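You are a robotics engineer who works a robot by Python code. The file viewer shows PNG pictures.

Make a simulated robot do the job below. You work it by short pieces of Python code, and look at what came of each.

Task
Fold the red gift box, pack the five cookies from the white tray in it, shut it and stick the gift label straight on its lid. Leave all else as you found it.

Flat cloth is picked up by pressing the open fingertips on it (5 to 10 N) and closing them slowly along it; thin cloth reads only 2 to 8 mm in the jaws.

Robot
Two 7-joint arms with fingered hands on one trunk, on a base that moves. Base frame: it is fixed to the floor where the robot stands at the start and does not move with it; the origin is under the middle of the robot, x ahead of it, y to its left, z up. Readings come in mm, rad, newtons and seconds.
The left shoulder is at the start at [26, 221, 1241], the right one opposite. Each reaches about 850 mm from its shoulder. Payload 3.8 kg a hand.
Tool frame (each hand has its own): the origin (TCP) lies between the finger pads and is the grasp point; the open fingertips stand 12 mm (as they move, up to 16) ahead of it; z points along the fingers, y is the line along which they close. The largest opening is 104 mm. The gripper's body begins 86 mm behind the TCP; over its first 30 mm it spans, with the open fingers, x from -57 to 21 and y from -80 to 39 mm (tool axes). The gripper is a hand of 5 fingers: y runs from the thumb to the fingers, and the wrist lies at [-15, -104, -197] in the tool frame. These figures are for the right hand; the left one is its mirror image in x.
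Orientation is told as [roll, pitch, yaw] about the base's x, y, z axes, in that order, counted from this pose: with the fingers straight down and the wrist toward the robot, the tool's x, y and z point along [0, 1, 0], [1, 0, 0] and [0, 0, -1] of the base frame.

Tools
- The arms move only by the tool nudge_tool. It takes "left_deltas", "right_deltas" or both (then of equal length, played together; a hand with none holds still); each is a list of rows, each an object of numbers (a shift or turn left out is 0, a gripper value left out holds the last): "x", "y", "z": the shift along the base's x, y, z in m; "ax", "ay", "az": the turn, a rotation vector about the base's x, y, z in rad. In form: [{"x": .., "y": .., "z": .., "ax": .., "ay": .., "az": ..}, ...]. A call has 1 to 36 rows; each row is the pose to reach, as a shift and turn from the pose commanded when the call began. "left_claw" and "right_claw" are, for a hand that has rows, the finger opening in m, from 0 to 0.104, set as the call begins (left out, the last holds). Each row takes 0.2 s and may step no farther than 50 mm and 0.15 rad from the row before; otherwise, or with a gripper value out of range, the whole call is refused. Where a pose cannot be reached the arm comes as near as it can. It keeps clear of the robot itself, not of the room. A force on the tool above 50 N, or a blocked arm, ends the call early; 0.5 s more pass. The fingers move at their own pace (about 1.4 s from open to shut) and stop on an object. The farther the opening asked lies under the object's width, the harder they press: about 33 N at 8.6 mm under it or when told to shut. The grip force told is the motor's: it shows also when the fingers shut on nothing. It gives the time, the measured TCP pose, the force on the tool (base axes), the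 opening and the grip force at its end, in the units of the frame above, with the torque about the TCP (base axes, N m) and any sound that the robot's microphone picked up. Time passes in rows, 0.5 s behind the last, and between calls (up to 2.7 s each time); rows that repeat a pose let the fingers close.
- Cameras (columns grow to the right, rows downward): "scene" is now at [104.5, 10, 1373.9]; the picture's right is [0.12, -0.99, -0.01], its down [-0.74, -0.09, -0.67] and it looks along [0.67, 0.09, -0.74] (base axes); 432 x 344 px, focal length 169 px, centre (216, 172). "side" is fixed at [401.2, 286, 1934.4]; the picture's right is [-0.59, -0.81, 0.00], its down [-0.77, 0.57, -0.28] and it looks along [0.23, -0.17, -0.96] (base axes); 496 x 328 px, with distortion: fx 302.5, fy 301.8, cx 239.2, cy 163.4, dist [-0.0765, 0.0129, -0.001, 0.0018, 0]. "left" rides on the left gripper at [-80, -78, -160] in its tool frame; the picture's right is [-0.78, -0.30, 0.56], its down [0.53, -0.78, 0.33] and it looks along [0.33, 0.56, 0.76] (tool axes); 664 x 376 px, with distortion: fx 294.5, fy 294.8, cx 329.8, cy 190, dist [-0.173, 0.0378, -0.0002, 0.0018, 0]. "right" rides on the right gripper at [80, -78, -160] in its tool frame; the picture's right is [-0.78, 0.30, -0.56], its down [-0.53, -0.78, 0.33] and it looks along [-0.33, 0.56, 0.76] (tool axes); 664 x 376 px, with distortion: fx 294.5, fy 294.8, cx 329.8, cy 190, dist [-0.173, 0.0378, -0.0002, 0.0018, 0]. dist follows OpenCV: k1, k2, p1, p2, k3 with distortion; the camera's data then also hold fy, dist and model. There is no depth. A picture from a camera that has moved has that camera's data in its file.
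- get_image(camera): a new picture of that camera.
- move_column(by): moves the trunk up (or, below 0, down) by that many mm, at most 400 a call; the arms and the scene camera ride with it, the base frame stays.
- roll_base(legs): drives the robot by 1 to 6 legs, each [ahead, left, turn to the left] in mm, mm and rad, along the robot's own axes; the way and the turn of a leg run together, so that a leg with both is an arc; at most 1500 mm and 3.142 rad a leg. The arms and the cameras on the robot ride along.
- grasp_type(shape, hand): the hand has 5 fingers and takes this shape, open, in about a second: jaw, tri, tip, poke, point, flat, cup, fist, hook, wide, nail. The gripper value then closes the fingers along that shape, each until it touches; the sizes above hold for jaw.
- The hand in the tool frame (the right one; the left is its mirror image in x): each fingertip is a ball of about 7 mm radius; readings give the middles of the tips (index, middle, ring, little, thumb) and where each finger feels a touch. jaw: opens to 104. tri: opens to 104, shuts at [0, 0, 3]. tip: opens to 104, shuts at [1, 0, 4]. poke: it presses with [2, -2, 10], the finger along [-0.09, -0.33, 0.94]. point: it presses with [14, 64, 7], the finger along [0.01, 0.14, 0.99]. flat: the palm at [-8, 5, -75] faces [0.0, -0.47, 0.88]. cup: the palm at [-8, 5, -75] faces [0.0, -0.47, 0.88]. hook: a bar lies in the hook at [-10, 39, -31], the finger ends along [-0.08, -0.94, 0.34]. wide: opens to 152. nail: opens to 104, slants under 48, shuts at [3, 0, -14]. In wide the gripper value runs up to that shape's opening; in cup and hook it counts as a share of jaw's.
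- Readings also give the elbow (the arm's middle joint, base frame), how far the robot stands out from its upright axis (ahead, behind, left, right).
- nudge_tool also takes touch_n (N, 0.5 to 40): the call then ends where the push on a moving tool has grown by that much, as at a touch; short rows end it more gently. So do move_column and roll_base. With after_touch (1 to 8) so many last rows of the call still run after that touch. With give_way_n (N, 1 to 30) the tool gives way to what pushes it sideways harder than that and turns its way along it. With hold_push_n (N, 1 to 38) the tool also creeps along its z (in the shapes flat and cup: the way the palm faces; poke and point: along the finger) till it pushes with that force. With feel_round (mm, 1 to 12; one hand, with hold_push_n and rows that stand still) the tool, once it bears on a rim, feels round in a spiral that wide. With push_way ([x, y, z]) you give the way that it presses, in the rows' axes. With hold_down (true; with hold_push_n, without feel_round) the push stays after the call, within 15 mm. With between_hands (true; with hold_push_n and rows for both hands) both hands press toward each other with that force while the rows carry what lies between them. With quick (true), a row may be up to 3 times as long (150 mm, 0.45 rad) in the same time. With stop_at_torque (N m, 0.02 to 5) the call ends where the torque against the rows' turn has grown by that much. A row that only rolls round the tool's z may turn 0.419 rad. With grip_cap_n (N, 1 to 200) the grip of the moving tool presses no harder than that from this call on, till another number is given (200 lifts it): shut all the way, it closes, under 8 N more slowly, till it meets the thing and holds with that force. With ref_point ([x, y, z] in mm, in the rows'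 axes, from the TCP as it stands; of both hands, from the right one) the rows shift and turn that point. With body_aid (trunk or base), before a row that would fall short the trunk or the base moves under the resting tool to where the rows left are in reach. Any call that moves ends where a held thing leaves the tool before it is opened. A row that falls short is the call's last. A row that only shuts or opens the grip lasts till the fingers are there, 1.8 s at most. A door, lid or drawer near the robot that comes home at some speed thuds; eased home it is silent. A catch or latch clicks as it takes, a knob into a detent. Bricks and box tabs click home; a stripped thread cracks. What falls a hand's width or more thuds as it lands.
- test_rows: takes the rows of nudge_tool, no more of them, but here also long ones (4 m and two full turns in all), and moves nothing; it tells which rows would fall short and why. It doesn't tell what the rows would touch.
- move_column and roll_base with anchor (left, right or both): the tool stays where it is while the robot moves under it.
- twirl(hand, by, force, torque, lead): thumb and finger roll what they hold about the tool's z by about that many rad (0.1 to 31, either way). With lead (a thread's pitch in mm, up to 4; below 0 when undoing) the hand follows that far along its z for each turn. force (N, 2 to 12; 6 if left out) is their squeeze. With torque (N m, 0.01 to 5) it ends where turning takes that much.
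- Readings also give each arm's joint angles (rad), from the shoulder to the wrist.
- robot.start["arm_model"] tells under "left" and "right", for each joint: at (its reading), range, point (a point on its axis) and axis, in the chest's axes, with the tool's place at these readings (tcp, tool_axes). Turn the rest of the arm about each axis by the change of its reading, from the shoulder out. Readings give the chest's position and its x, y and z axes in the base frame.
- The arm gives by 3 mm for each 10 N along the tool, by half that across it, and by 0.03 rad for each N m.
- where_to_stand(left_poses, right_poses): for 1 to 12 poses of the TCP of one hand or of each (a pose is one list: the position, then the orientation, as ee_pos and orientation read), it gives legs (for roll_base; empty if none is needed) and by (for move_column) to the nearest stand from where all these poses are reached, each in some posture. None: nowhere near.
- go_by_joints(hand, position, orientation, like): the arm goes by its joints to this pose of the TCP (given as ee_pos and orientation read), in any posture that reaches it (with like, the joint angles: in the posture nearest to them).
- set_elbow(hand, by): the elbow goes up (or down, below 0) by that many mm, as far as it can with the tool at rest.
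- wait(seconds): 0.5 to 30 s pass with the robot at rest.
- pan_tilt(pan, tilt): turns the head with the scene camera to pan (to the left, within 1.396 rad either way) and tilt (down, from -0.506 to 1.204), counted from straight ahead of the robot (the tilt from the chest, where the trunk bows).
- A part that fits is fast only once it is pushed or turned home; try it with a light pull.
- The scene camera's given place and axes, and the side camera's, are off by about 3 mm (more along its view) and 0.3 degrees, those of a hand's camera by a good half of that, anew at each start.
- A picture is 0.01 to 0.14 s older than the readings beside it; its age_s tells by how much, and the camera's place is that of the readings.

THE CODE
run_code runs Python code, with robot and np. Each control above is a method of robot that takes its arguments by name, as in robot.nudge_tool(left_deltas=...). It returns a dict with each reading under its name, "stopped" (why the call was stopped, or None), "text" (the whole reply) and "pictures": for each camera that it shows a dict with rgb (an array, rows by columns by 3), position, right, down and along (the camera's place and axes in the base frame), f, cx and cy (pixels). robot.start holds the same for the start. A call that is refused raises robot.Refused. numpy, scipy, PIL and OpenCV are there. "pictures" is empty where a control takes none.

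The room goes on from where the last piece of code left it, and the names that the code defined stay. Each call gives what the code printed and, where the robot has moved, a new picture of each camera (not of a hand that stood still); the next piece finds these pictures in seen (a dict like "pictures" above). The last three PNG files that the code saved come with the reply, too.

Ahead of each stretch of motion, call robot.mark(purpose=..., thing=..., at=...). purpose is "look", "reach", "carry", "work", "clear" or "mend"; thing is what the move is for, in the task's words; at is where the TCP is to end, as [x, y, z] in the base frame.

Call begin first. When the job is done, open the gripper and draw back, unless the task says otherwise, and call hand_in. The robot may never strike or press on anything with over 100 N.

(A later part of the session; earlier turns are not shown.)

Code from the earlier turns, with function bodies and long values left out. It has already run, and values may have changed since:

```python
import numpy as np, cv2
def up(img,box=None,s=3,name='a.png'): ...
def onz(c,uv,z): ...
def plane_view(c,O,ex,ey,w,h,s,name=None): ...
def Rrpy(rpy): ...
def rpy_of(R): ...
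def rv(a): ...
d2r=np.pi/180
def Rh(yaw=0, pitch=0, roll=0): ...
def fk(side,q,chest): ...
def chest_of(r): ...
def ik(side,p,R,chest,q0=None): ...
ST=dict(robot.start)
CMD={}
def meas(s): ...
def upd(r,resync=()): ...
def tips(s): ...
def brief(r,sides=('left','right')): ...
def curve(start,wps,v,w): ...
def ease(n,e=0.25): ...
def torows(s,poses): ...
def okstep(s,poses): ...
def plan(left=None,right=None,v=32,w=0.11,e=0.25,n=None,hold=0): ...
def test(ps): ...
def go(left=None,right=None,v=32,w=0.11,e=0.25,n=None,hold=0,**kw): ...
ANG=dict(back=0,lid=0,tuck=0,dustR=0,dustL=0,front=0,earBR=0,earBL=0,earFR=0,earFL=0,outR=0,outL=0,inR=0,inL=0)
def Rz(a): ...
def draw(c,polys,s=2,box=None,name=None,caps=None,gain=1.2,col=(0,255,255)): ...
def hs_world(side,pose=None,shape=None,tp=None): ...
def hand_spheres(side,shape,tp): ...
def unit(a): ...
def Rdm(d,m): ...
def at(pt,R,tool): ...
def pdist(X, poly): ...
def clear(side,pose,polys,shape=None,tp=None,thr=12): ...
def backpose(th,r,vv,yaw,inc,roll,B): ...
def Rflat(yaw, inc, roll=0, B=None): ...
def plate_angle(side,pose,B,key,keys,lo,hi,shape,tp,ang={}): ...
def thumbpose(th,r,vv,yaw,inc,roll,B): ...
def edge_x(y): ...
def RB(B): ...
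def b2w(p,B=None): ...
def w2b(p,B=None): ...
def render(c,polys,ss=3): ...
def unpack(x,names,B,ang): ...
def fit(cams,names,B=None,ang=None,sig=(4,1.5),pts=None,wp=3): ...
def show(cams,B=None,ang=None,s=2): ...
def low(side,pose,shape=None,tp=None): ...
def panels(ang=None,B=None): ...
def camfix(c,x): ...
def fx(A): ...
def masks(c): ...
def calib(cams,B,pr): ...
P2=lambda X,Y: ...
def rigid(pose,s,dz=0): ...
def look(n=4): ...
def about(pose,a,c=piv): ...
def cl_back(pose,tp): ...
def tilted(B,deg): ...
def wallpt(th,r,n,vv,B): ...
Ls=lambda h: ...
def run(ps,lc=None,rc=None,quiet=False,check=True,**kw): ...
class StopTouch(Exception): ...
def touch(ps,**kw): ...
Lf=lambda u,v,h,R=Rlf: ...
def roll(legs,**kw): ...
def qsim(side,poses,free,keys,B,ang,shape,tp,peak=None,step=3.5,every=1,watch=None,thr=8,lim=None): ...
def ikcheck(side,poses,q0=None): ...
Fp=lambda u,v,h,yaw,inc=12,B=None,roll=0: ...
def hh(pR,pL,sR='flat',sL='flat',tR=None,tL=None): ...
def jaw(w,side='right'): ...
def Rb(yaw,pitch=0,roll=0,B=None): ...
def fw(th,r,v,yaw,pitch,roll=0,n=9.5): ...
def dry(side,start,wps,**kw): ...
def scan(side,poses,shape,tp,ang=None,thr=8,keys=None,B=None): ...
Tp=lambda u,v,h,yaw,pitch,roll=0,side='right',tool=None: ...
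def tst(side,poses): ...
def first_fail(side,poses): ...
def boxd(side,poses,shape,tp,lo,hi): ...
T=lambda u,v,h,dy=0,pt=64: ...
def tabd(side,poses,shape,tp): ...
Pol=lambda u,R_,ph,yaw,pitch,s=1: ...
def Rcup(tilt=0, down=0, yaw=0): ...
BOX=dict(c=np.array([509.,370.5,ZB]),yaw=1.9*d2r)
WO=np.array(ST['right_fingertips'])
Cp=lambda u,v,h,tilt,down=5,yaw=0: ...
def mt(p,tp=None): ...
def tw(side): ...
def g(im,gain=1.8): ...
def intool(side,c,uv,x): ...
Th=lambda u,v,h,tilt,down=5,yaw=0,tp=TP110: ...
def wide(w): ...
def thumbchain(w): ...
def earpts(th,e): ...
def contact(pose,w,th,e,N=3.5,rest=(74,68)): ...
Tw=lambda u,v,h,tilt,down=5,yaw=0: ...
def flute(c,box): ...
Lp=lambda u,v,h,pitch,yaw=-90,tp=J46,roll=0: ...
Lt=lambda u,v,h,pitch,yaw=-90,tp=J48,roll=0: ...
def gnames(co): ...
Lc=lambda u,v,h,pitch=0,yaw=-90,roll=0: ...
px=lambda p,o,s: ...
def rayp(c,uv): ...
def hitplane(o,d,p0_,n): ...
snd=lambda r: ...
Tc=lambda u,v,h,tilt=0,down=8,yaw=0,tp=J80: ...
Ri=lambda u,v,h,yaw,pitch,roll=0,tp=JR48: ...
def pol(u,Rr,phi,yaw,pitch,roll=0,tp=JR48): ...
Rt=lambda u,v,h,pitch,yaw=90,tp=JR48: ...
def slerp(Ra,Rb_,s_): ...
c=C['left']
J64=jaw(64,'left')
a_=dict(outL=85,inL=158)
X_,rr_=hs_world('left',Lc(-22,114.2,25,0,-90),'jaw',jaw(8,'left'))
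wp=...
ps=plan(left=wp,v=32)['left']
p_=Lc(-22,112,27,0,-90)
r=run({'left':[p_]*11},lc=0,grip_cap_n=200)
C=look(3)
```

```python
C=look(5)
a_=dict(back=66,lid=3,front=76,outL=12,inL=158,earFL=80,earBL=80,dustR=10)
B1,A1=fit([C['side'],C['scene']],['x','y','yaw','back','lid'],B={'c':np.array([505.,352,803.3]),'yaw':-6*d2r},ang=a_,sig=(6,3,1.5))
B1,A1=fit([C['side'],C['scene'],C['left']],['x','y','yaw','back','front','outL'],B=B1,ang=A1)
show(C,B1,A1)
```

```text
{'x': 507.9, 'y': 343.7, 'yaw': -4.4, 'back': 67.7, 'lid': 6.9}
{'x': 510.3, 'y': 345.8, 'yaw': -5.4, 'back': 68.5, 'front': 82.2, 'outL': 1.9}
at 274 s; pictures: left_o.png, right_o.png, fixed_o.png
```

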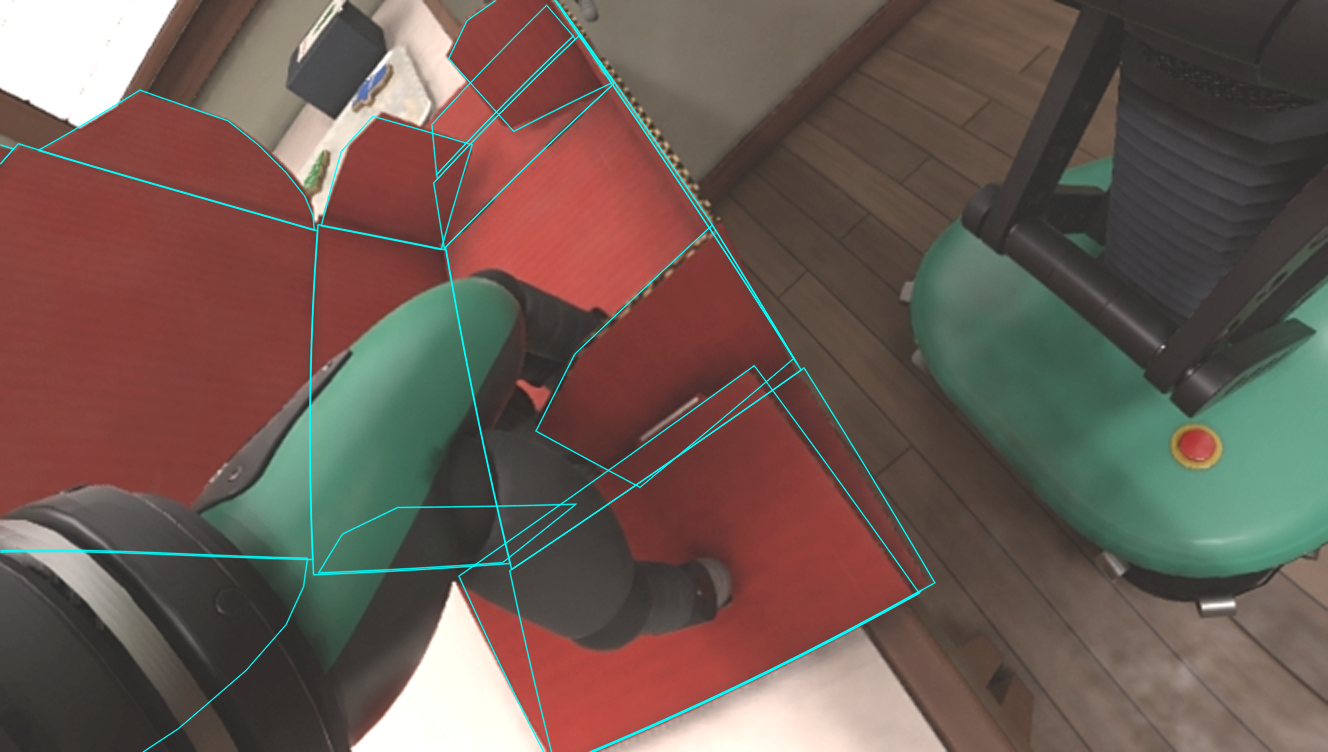

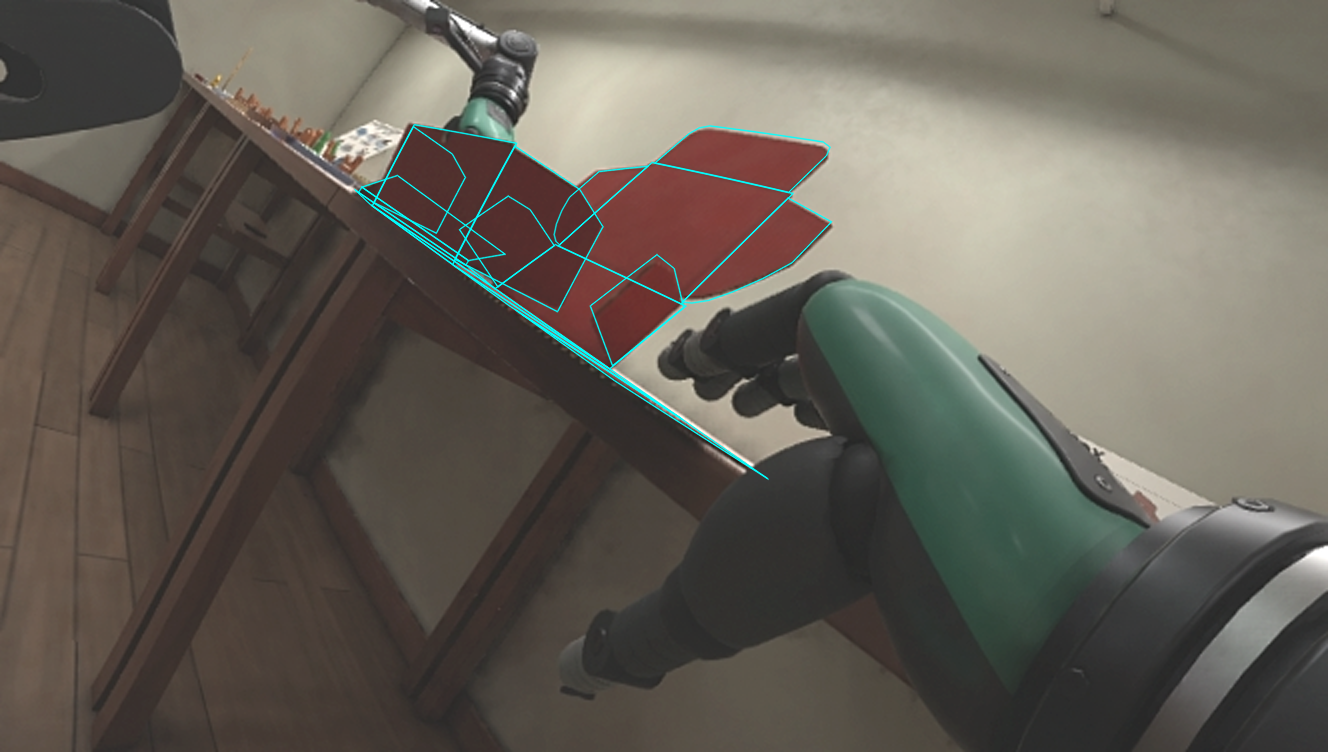

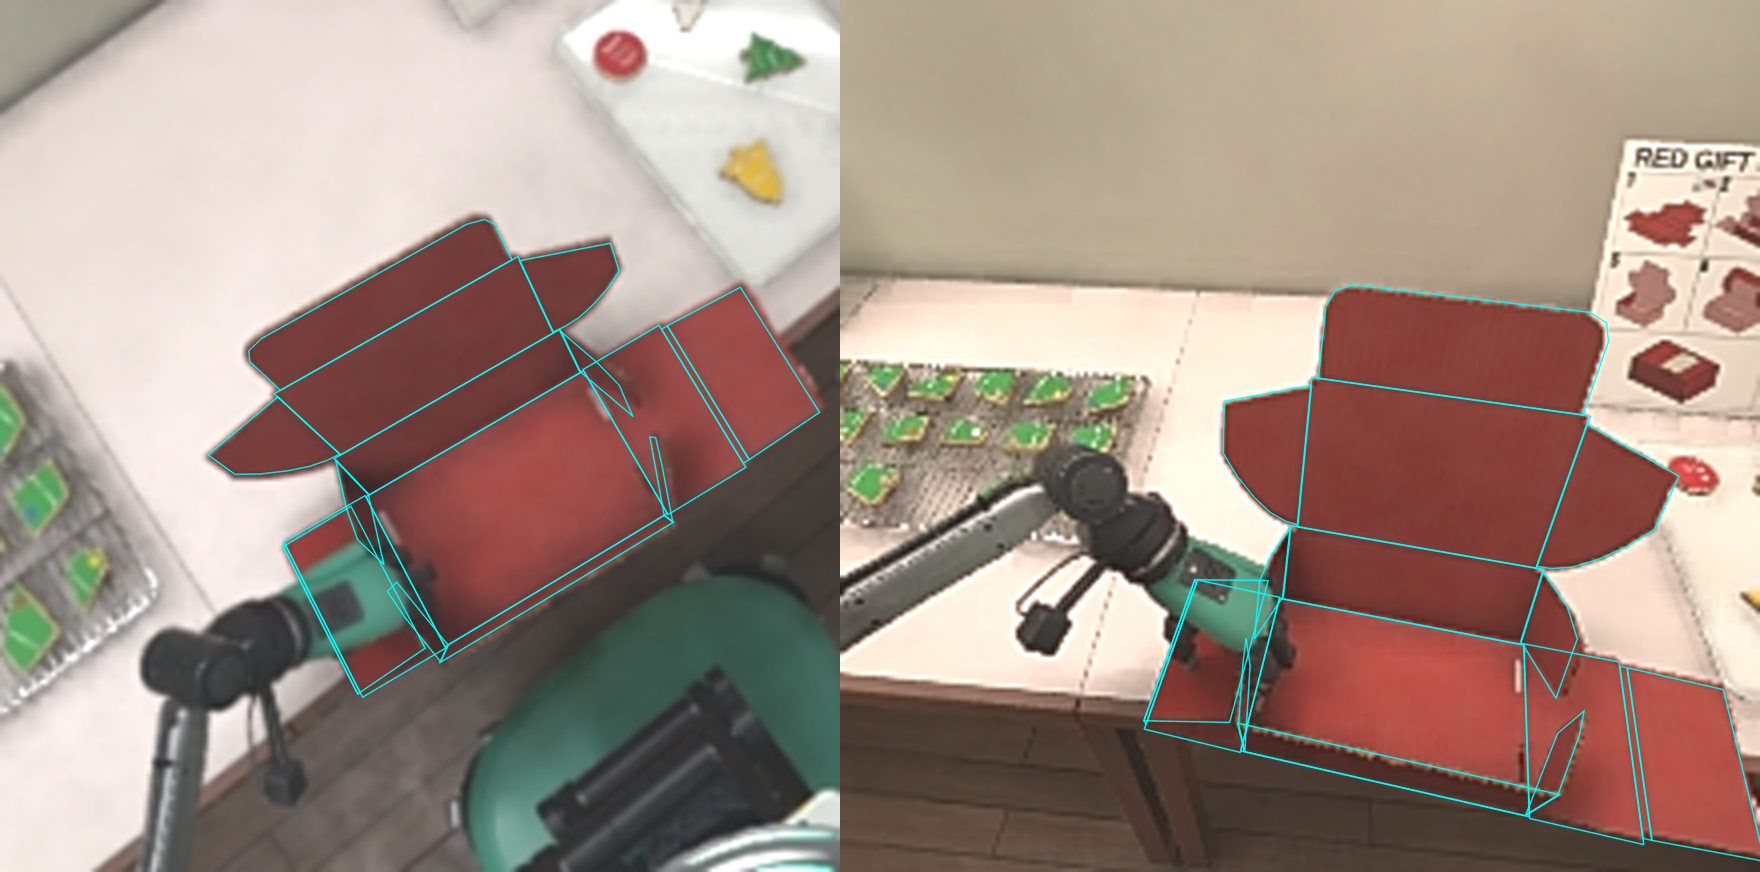

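```python
BOX['c']=np.array([510.,345.5,803.3]);BOX['yaw']=-5.3*d2r
ANG.update(back=68,lid=5,front=80,outL=2,inL=163,earFL=80,earBL=80,dustR=10)
print(np.round(w2b(CMD['left'][0])),np.round(w2b(meas('left')[0])),mt(meas('left'),np.array(ST['left_fingertips'])))
u0,v0,h0=w2b(CMD['left'][0])
wp=[Lc(u0,v0,75,0,-93),Lc(u0-8,v0-8,128,0,-80),Lc(-62,80,140,0,-42),Lc(-90,32,118,0,0)]
ps=plan(left=wp,v=36,w=0.135)['left'];print(len(ps),tst('left',ps))
scan('left',ps,'jaw',J64,ang=dict(outL=22,inL=115),thr=10)
for q_ in [Lc(-90,32,45,0,0),(np.array([472.,407,848]),Rh(0,0,0))]: print(tst('left',[q_]))
```

```text
[-24. 140.  27.] [-25. 143.  28.] [[-32.  114.   23.9]
 [-15.9 117.1  23.9]
 [  0.8 128.8  26.7]
 [ 15.4 119.9  40. ]
 [-22.8 175.   24.9]]
16 ok
   left 0 {'outL': (5.7, 69), 'inL': (-8.1, 67)}
   left 1 {'inL': (-3.9, 69)}
ok
ok
at 274 s; pictures: scene, side
```

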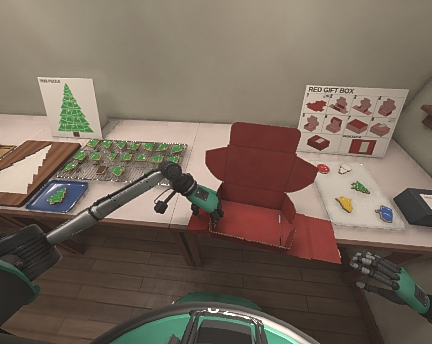

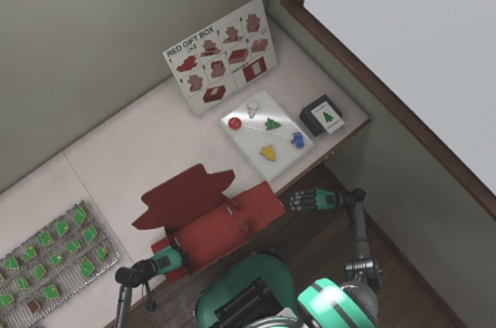

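```python
robot.mark(purpose='mend',thing='red gift box',at=np.round(ps[-1][0]).tolist())
r=run({'left':ps},lc=64)
C=look(4)
B1,A1=fit([C['side'],C['scene']],['x','y','yaw','back','lid'],ang=dict(outL=22,inL=115,front=77,back=65),sig=(5,1.5))
show(C,B1,A1)
```

```text
t 278.0 stopped: None
  left pos [422.9 386.6 922. ] rpy [0.0, 0.005, -0.089] F [-0.1, 0.2, 0.4] M [-0.01, -0.01, 0.02] w 62.8 g 0.0 cmd-meas [ 0.44 -0.92 -0.7 ]
   | left joints allow a turn about the tool's z of: [4.712, -0.524]
{'x': 511.4, 'y': 344.8, 'yaw': -4.8, 'back': 67.4, 'lid': 4.5}
at 278 s; pictures: scene, left, side, left_o.png, right_o.png, fixed_o.png
```

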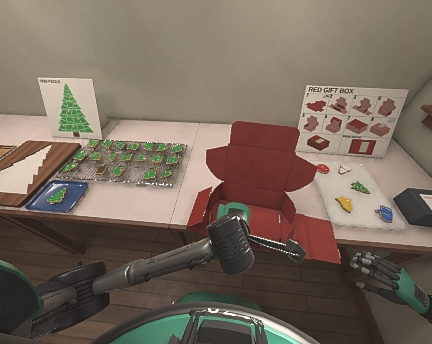

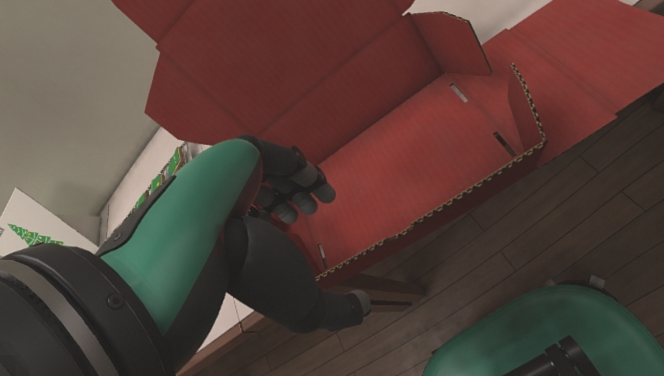

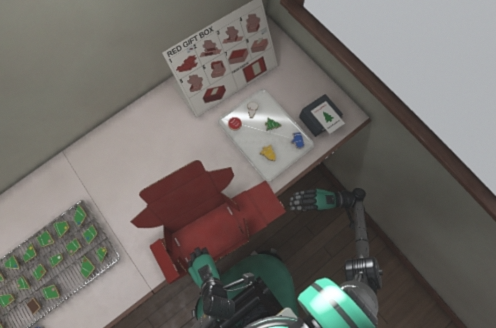

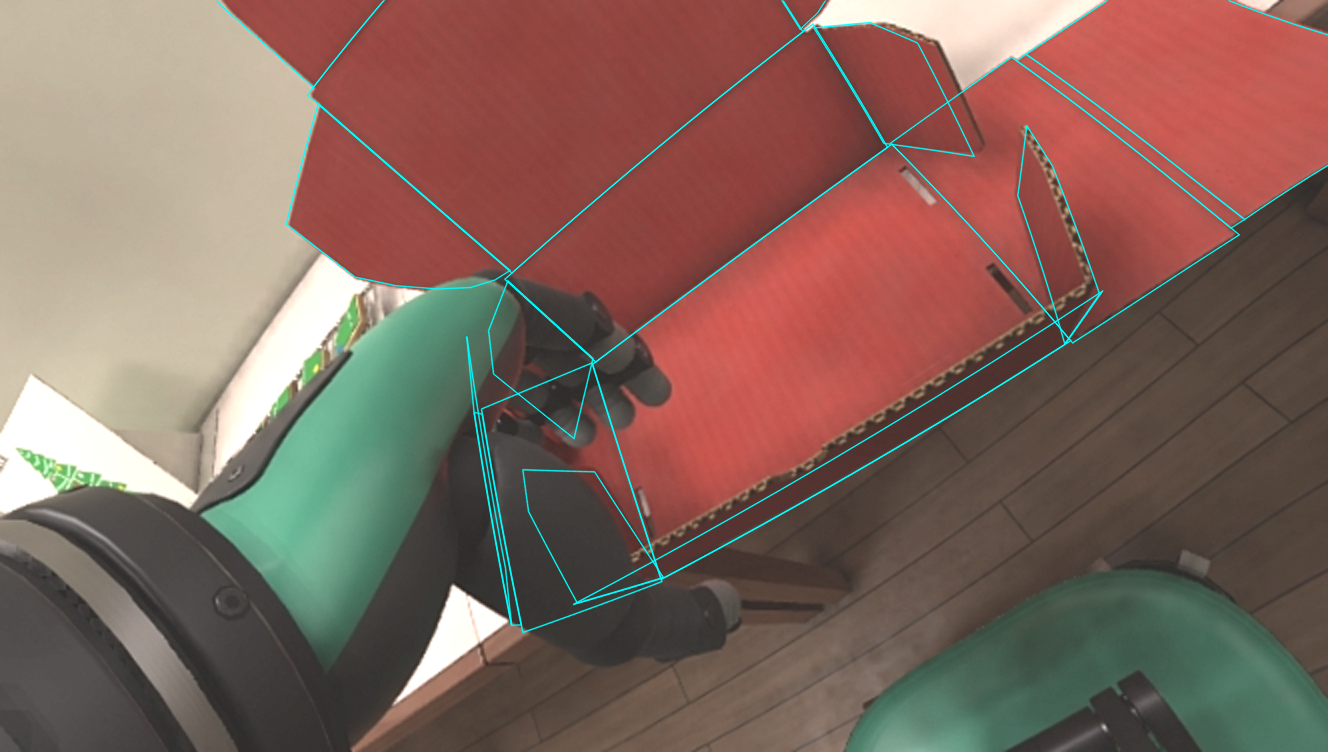

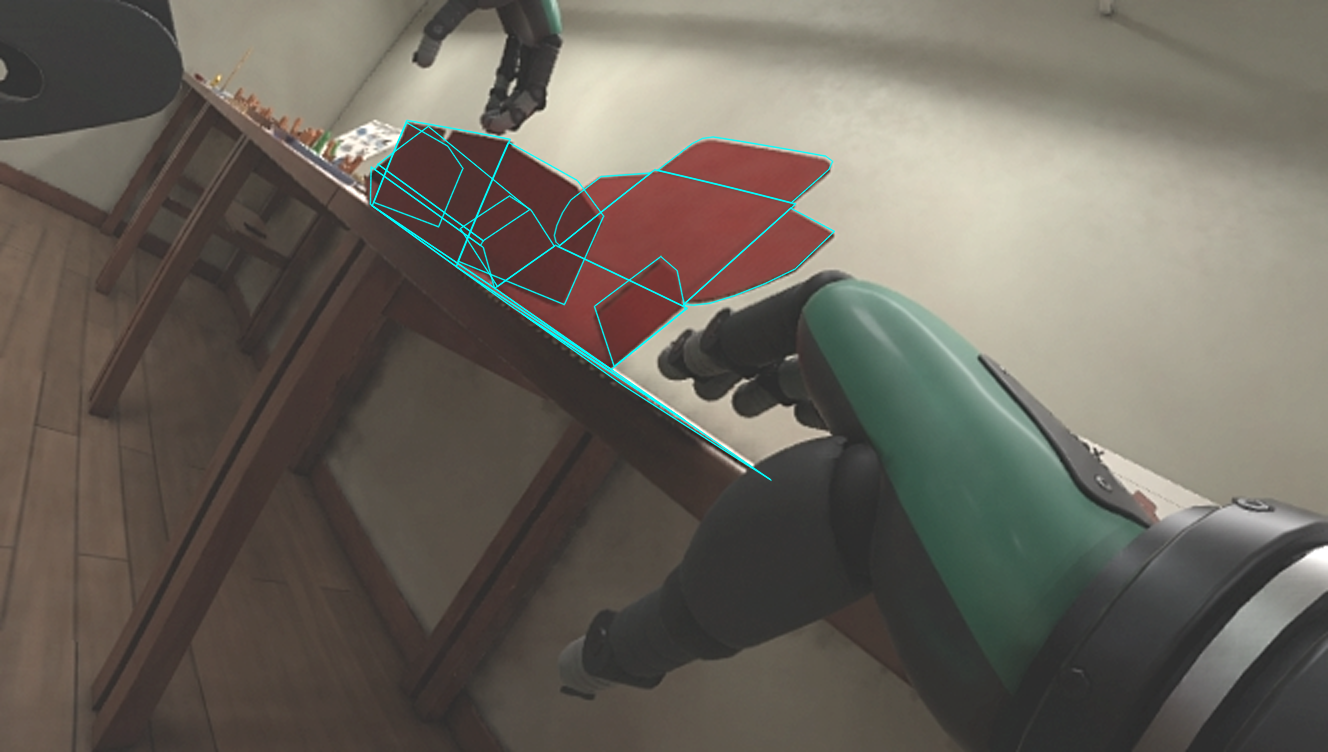

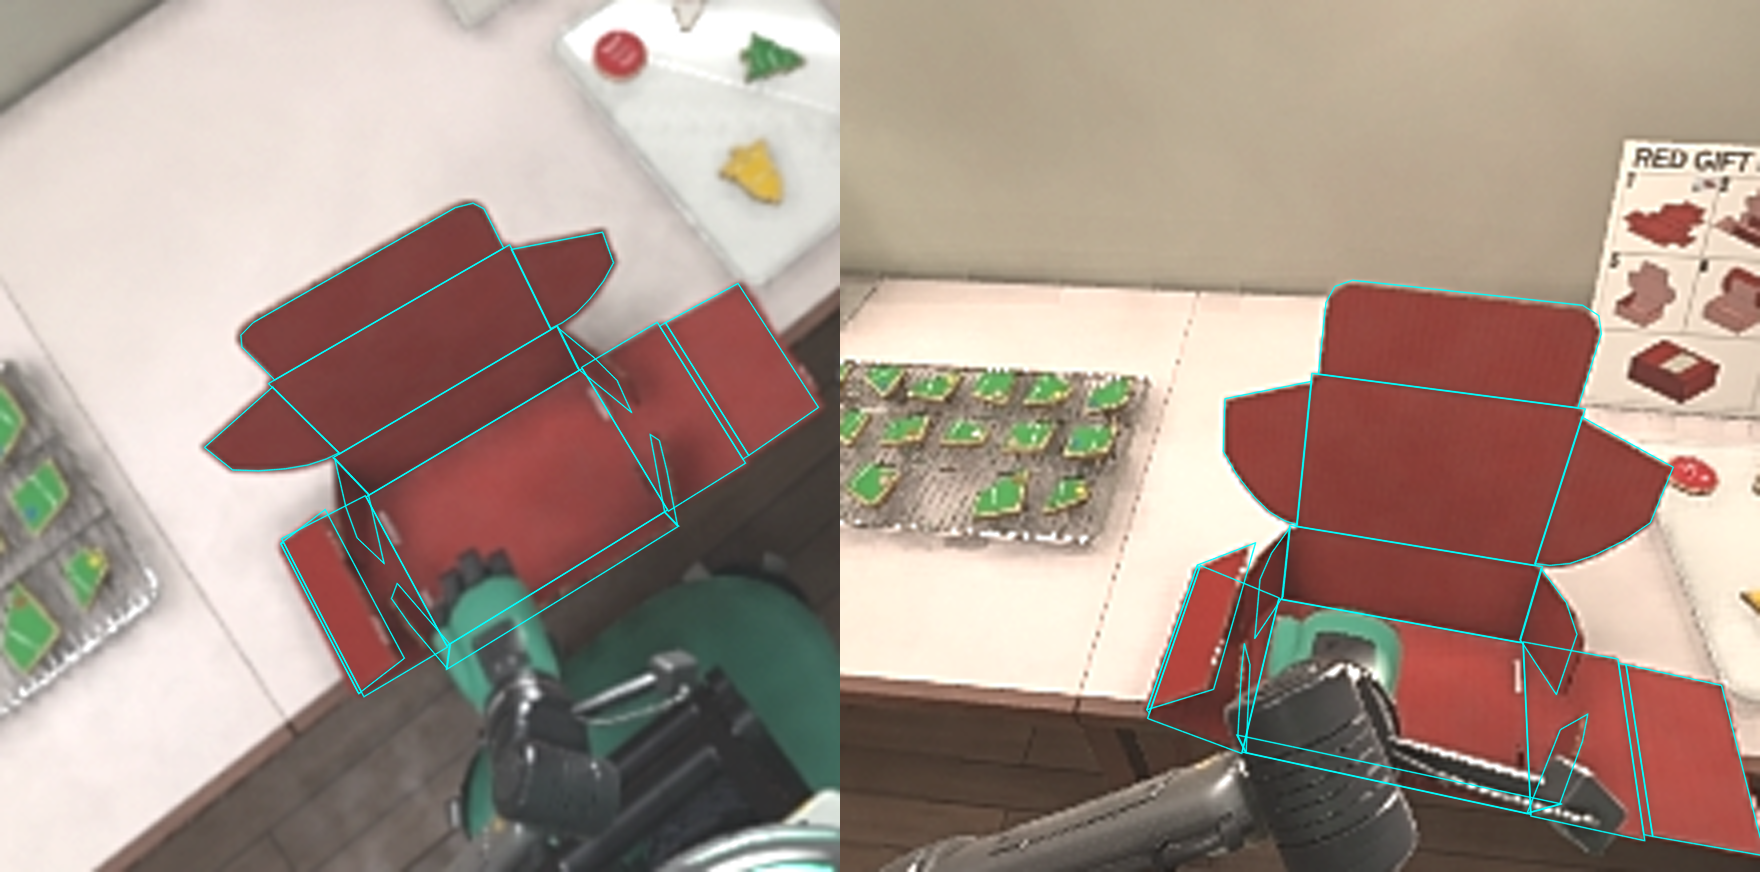

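```python
cams=look(4)
BOX={'c':np.array([511.4,344.8,803.3]),'yaw':-4.8*d2r}
ANG.update(back=67.4,lid=4.5,front=78,outL=22,inL=108,earBR=70,earFR=70,earBL=75,earFL=75)
show(cams)
print(ST.keys())
```

```text
dict_keys(['stopped', 'text', 'clock', 'left_ee_pos', 'left_orientation', 'left_ft_force', 'left_moment', 'left_grip_width', 'left_grasp_force', 'left_shape', 'left_fingertips', 'left_joint angles', 'left_elbow', 'right_ee_pos', 'right_orientation', 'right_ft_force', 'right_moment', 'right_grip_width', 'right_grasp_force', 'right_shape', 'right_fingertips', 'right_joint angles', 'right_elbow', 'trunk travel left (down, up)', 'robot x, y, heading', 'stands out', 'chest position', 'chest axes', 'head pan, tilt', 'pictures', 'arm_model', "left joints allow a turn about the tool's z of", "right joints allow a turn about the tool's z of", 'left_touch', 'stopped in row 7 (left hand)', 'left_mean force', 'left_still pressing with', 'right_mean force', 'right_touch', 'stopped in row 11 (right hand)', 'right hand out of reach, approached as far as the arm can', 'stopped in row 8 (right hand)', 'stopped in row 23 (right hand)', 'stopped in row 6 (right hand)', 'stopped in row 19 (right hand)', 'stopped in row 4 (right hand)', 'right_still pressing with', 'stopped in row 3 (right hand)', 'taken'])
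at 278 s; pictures: left_o.png, right_o.png, fixed_o.png
```

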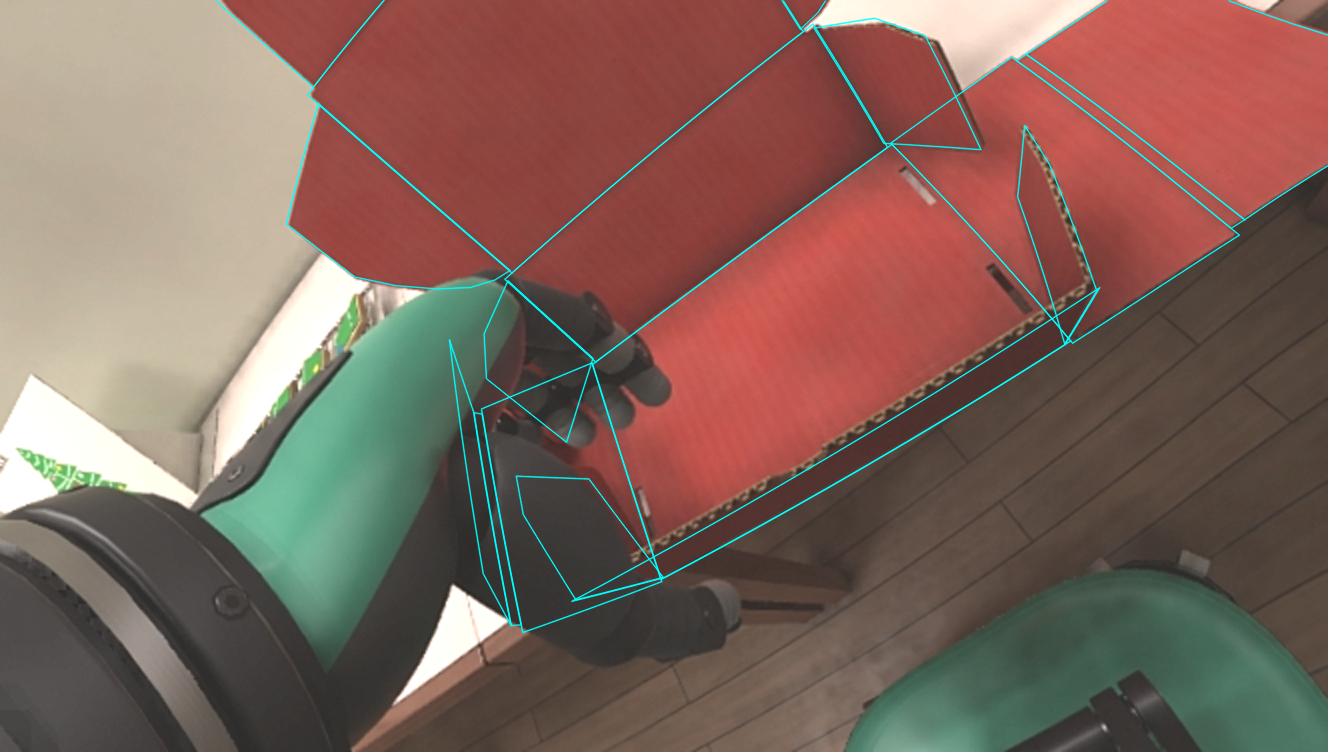

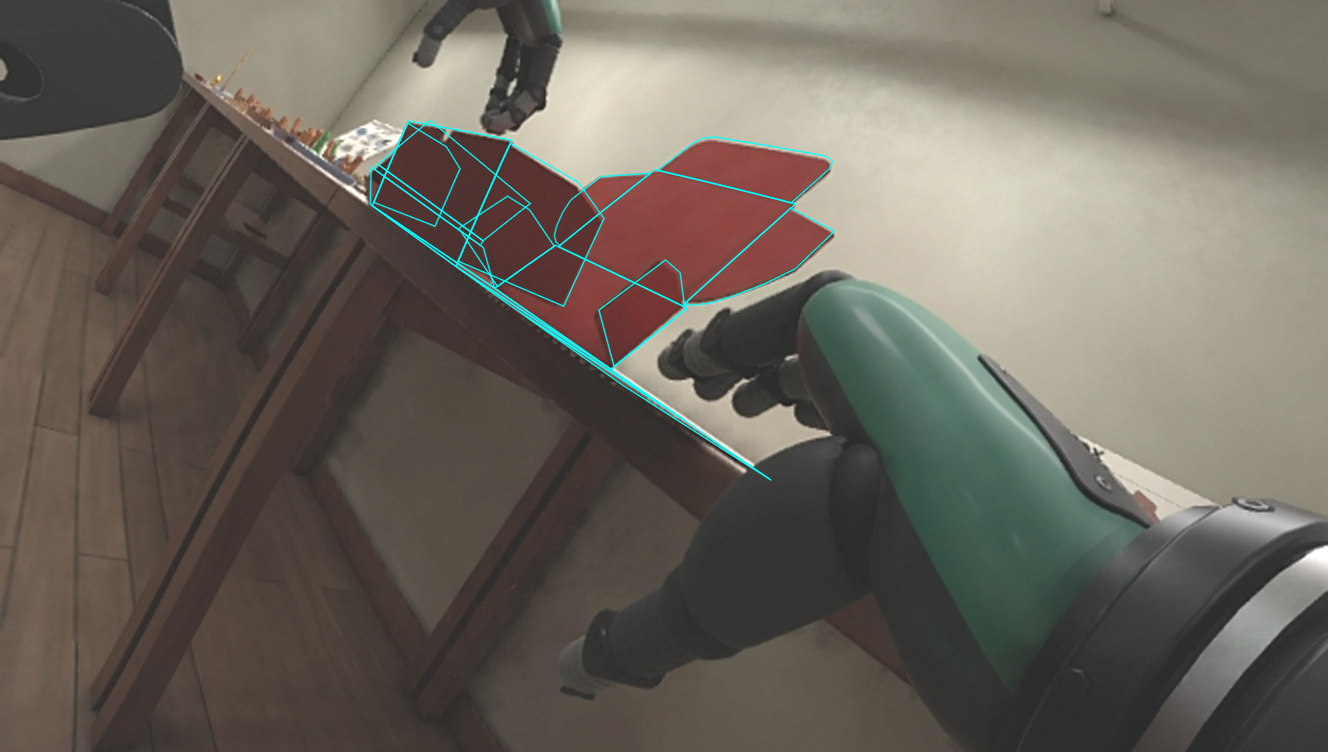

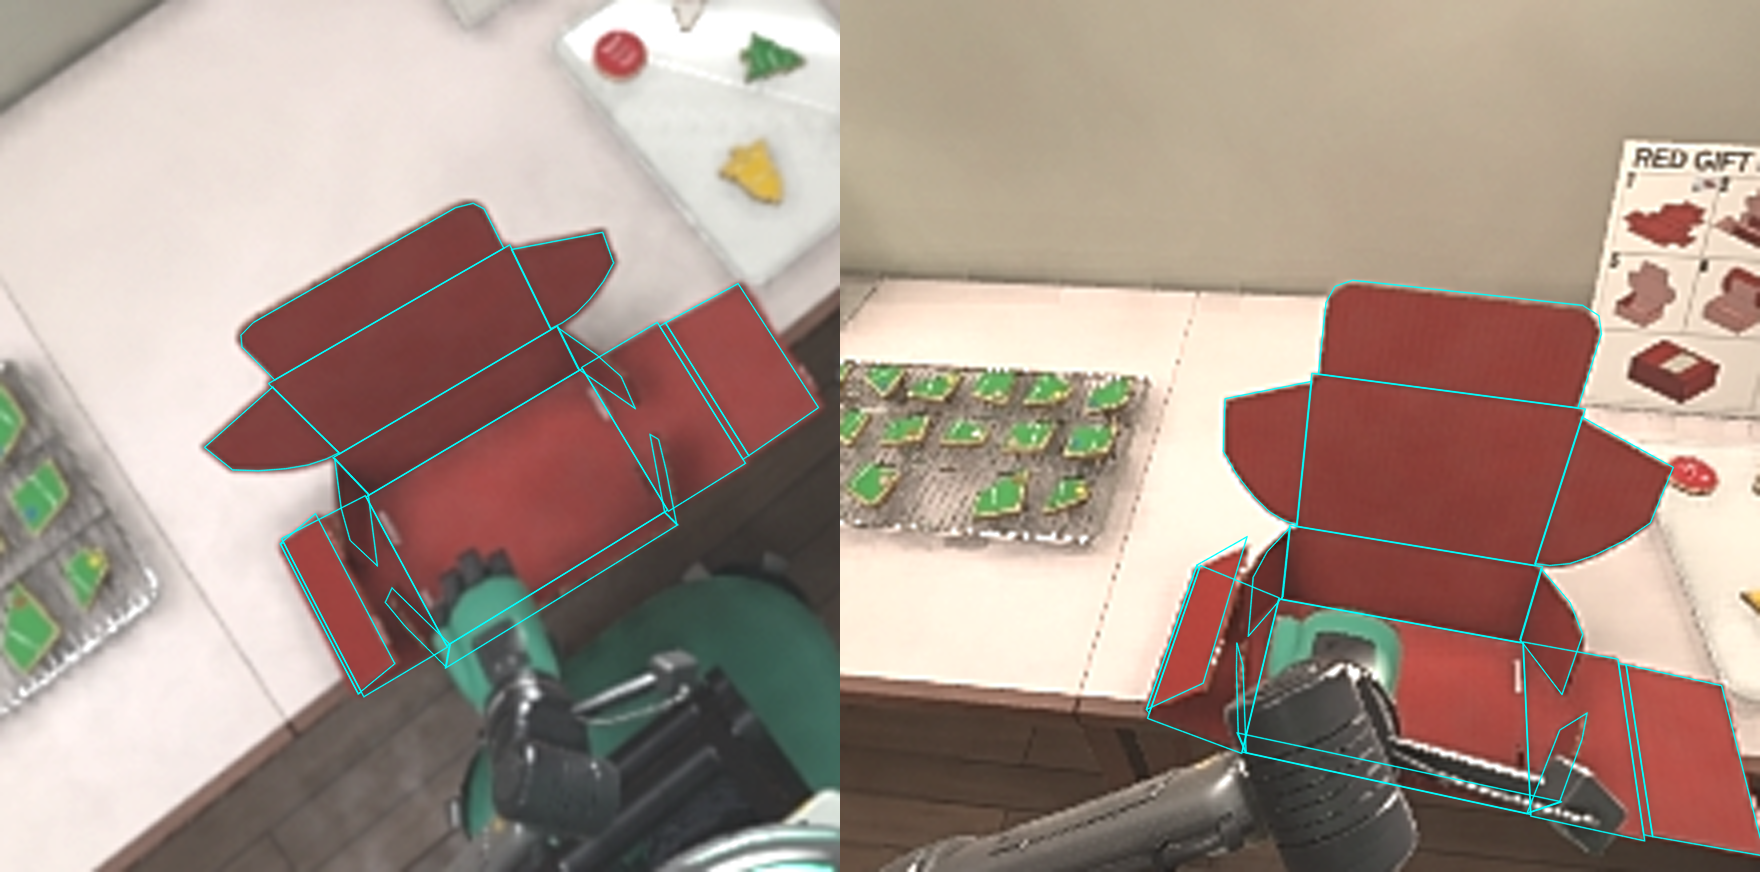

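```python
Bf,af=fit([cams['left'],cams['right'],cams['side'],cams['scene']],['front','back','outL','inL'],sig=(2,1.2))
ANG.update({k:af[k] for k in ['front','back','outL','inL']})
uw=-77.7-45/np.tan(ANG['front']*d2r);print(uw)
g=Lc(uw,32,47,0,0)
ps=plan(left=[Lc(-93,32,85,0,0),g],v=22)
scan('left',ps['left'],'jaw',jaw(34,'left'),thr=6)
print(len(ps['left']),tst('left',ps['left']))
```

```text
{'front': 84.3, 'back': 67.1, 'outL': 20.5, 'inL': 117.4}
-82.16976444843765
4 ok
at 278 s; pictures: scene, side
```

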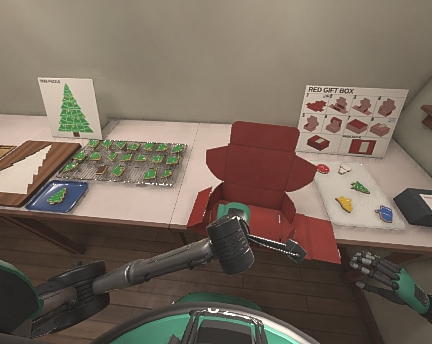

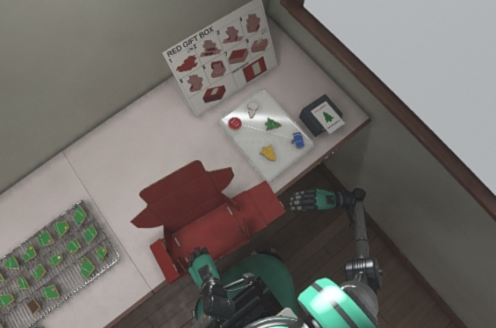

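```python
ANG['front']=82
g=Lc(-84,32,47,0,0)
robot.mark(purpose='reach',thing='red gift box (front wall)',at=g[0].round().tolist())
ps=plan(left=[Lc(-88,32,85,0,0),g],v=20)
r=run(ps,lc=30,quiet=True)
r=run({'left':[g]*4},lc=0,grip_cap_n=18)
print(tw('left'))
```

```text
t 281.7 stopped: None
  left pos [429.8 386.1 851. ] rpy [-0.003, 0.005, -0.081] F [0.3, 0.3, 0.0] M [0.05, -0.07, -0.04] w 0.1 g 18.4 cmd-meas [ 0.57 -2.38 -0.7 ]
   | left_mean force: [0.09, 0.08, 0.01]
   | left_touch: [[-8.1, 0.0, 4.0], [8.9, -0.7, 5.1], [26.7, -4.1, 0.7], -, [-1.6, -4.7, 1.8]]
   | right_mean force: [-0.03, 0.12, 0.0]
   | left joints allow a turn about the tool's z of: [4.538, -0.873]
[[-84.8, 26.2, 43.7], [-85.5, 43.2, 42.6], [-88.9, 61.0, 46.9], None, [-89.5, 32.7, 45.9]]
at 282 s; pictures: scene, left, side
```

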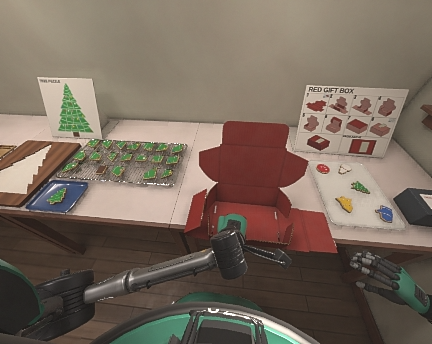

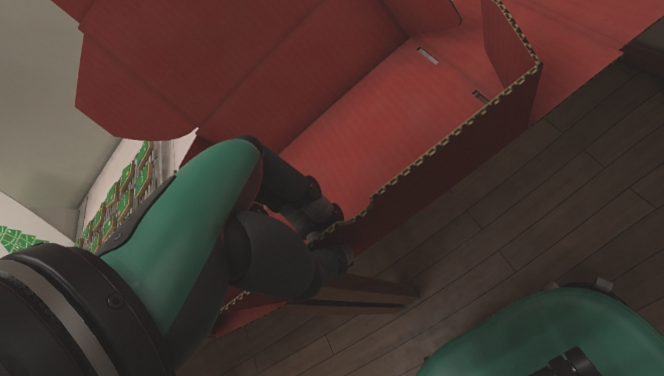

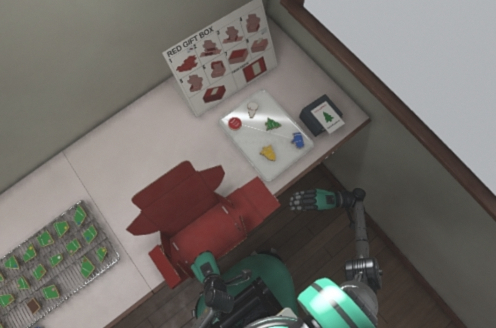

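```python
cams=look(3)
B0={'c':np.array([514,353,803.3]),'yaw':1.5*d2r}
Bf,af=fit([cams['left'],cams['right'],cams['side'],cams['scene']],['x','y','yaw','front','back','outL','inL'],B=B0,sig=(4,2,1.2))
show(cams,Bf,af)
```

```text
{'x': 510.7, 'y': 355.2, 'yaw': 1.3, 'front': 85.4, 'back': 65.0, 'outL': 19.0, 'inL': 121.7}
at 282 s; pictures: left_o.png, right_o.png, fixed_o.png
```

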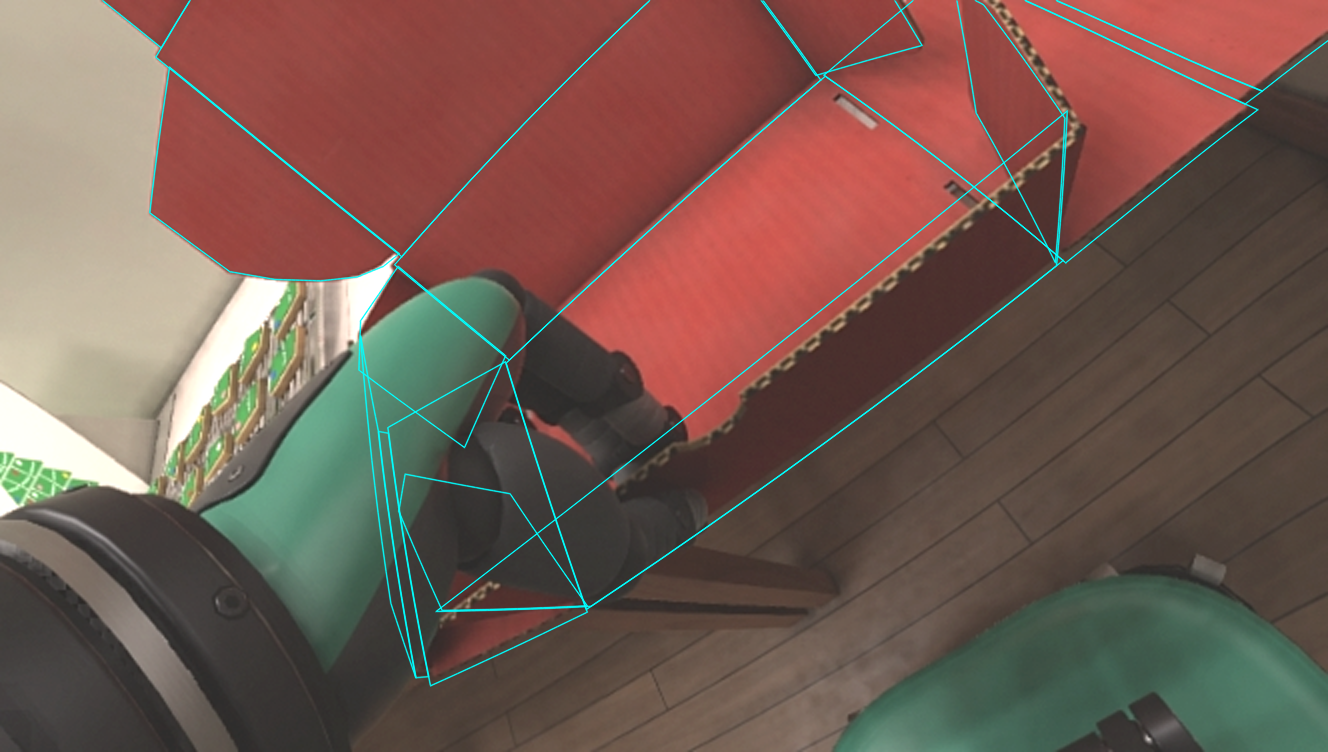

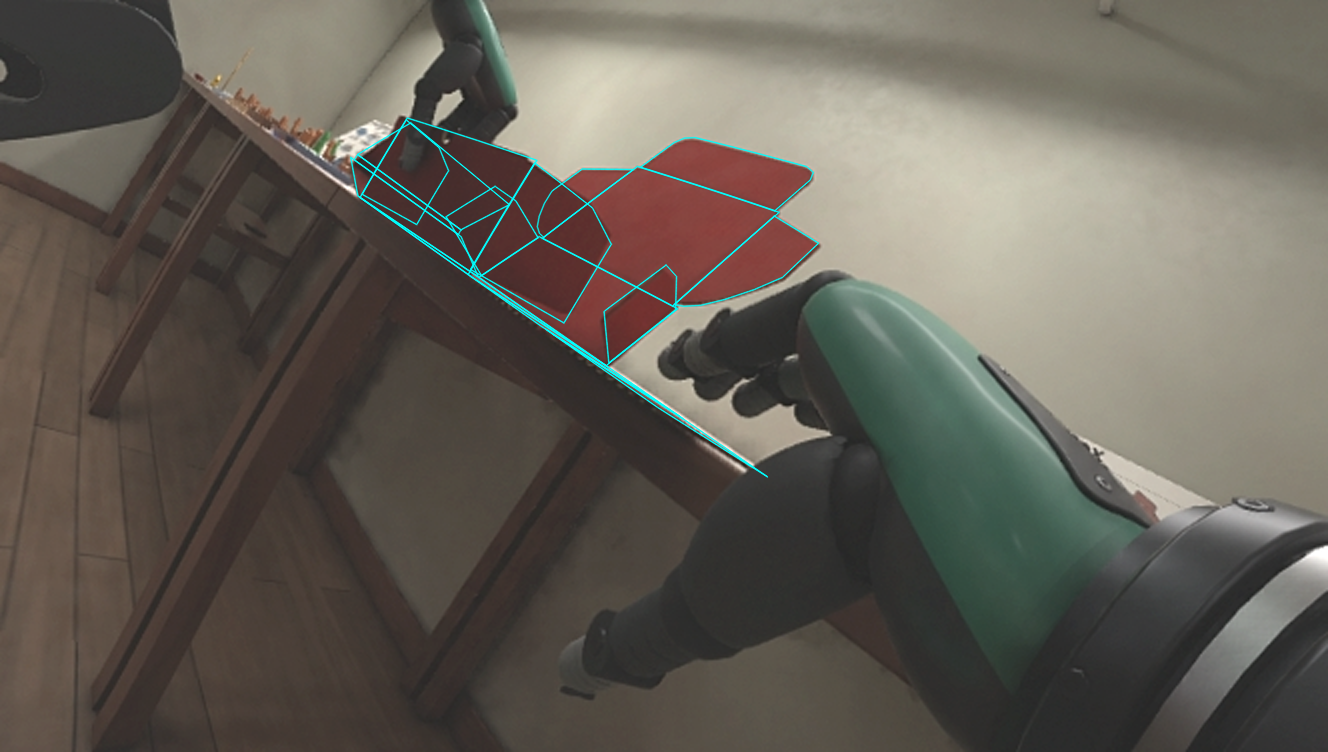

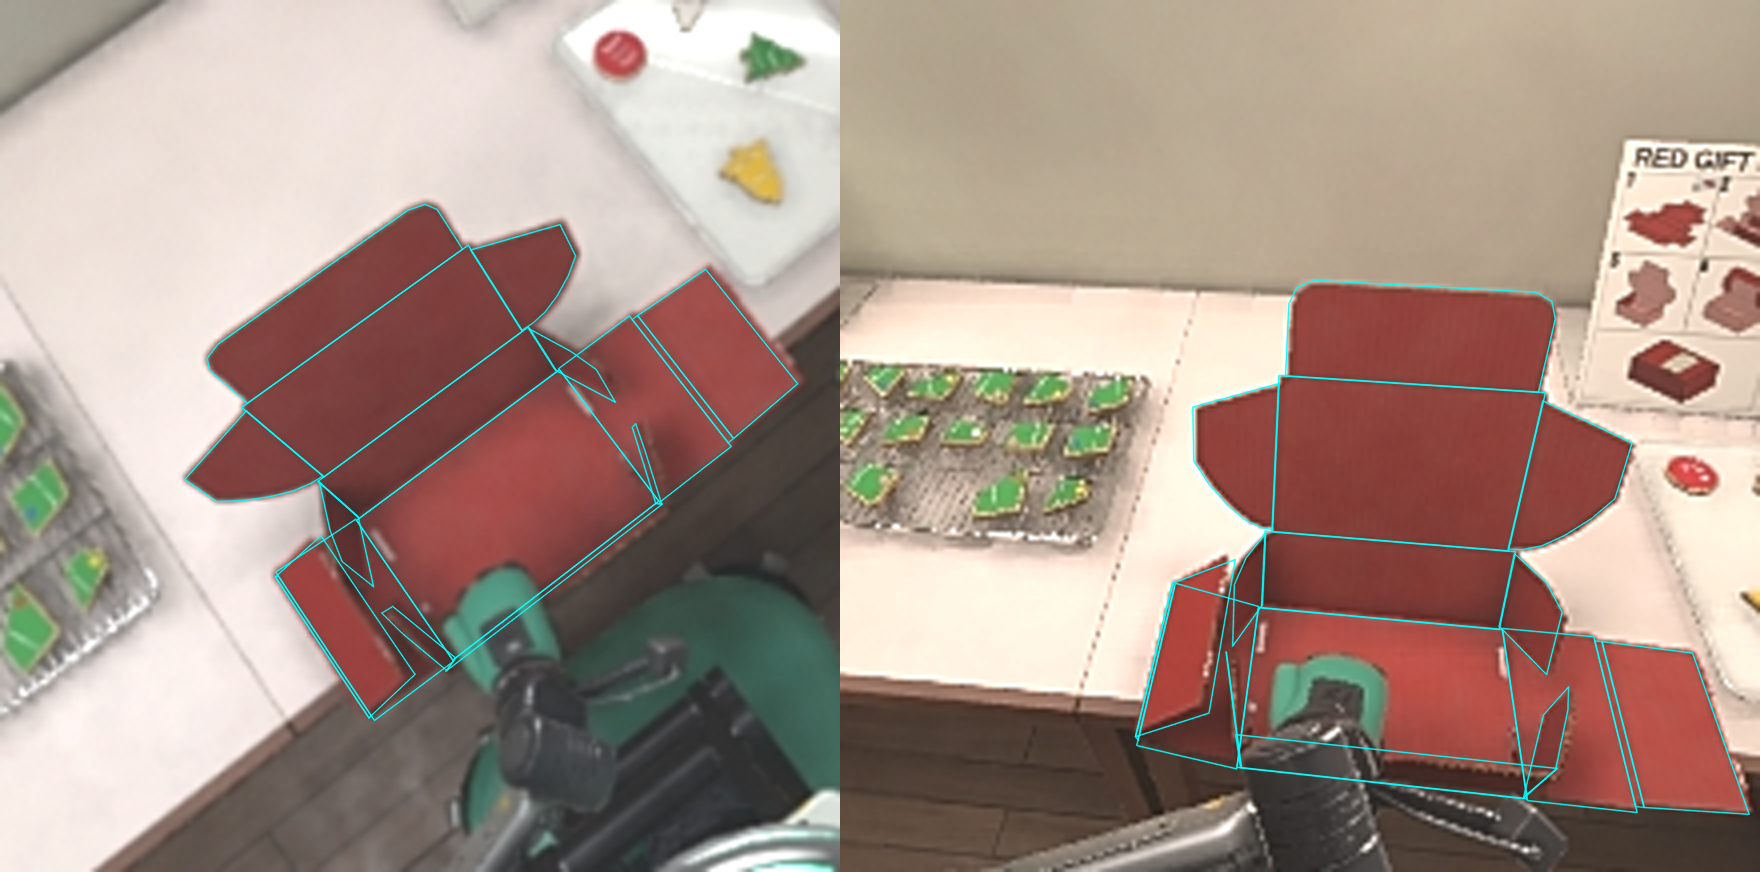

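```python
BOX=Bf;ANG.update(back=65,front=80,outL=19,inL=120)
Bnow=dict(BOX);Bn={'c':BOX['c']+[43,20,0],'yaw':BOX['yaw']}
BOX=Bn
pre=Tw(-36,-215,104,0,14,-1.5)
print(pre[0],mt(pre,WO))
L1=(CMD['left'][0]+[43,20,0],CMD['left'][1])
p0,R0_=CMD['right']
mid=(np.array([395,45,860.]),slerp(R0_,pre[1],0.3))
ps=plan(left=[(CMD['left'][0]+[15,12,0],CMD['left'][1]),L1],right=[(p0+[-8,0,35],slerp(R0_,pre[1],0.08)),(np.array([440,70,895.]),slerp(R0_,pre[1],0.55)),pre],v=30)
print(len(ps['right']),tst('right',ps['right']),tst('left',ps['left']))
tps=[wide(min(152,104+8*i)) for i in range(len(ps['right']))]
print('table',[tabd('right',[p],'wide',t) for p,t in zip(ps['right'],tps)])
scan('right',ps['right'],'wide',tps,B=Bn,thr=15)
print('old');scan('right',ps['right'][:6],'wide',tps[:6],B=Bnow,thr=15)
print(panels()['earFL'], w2b(panels()['earFL']))
BOX=Bnow
```

```text
[605.3  173.83 903.53] [[ 127.9 -215.6  109.5]
 [ 126.3 -217.1   91.6]
 [ 126.4 -224.5   76.2]
 [ 118.5 -247.8   64.9]
 [ -36.  -215.   104. ]]
17 ok ok
table [50.4, 64.9, 76.2, 87.4, 94.7, 96.1, 95.7, 93.2, 88.3, 83.3, 79.2, 74.9, 70.4, 66.3, 62.9, 60.3, 58.4]
old
[[472.85 487.21 806.75]
 [542.32 507.78 819.08]
 [531.39 507.54 881.12]
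 [505.5  500.49 889.73]
 [459.22 486.91 884.05]] [[-78.31 113.8    3.45]
 [ -8.39 132.82  15.78]
 [-19.33 132.82  77.82]
 [-45.37 126.35  86.43]
 [-91.94 113.8   80.75]]
at 282 s; pictures: scene, side
```

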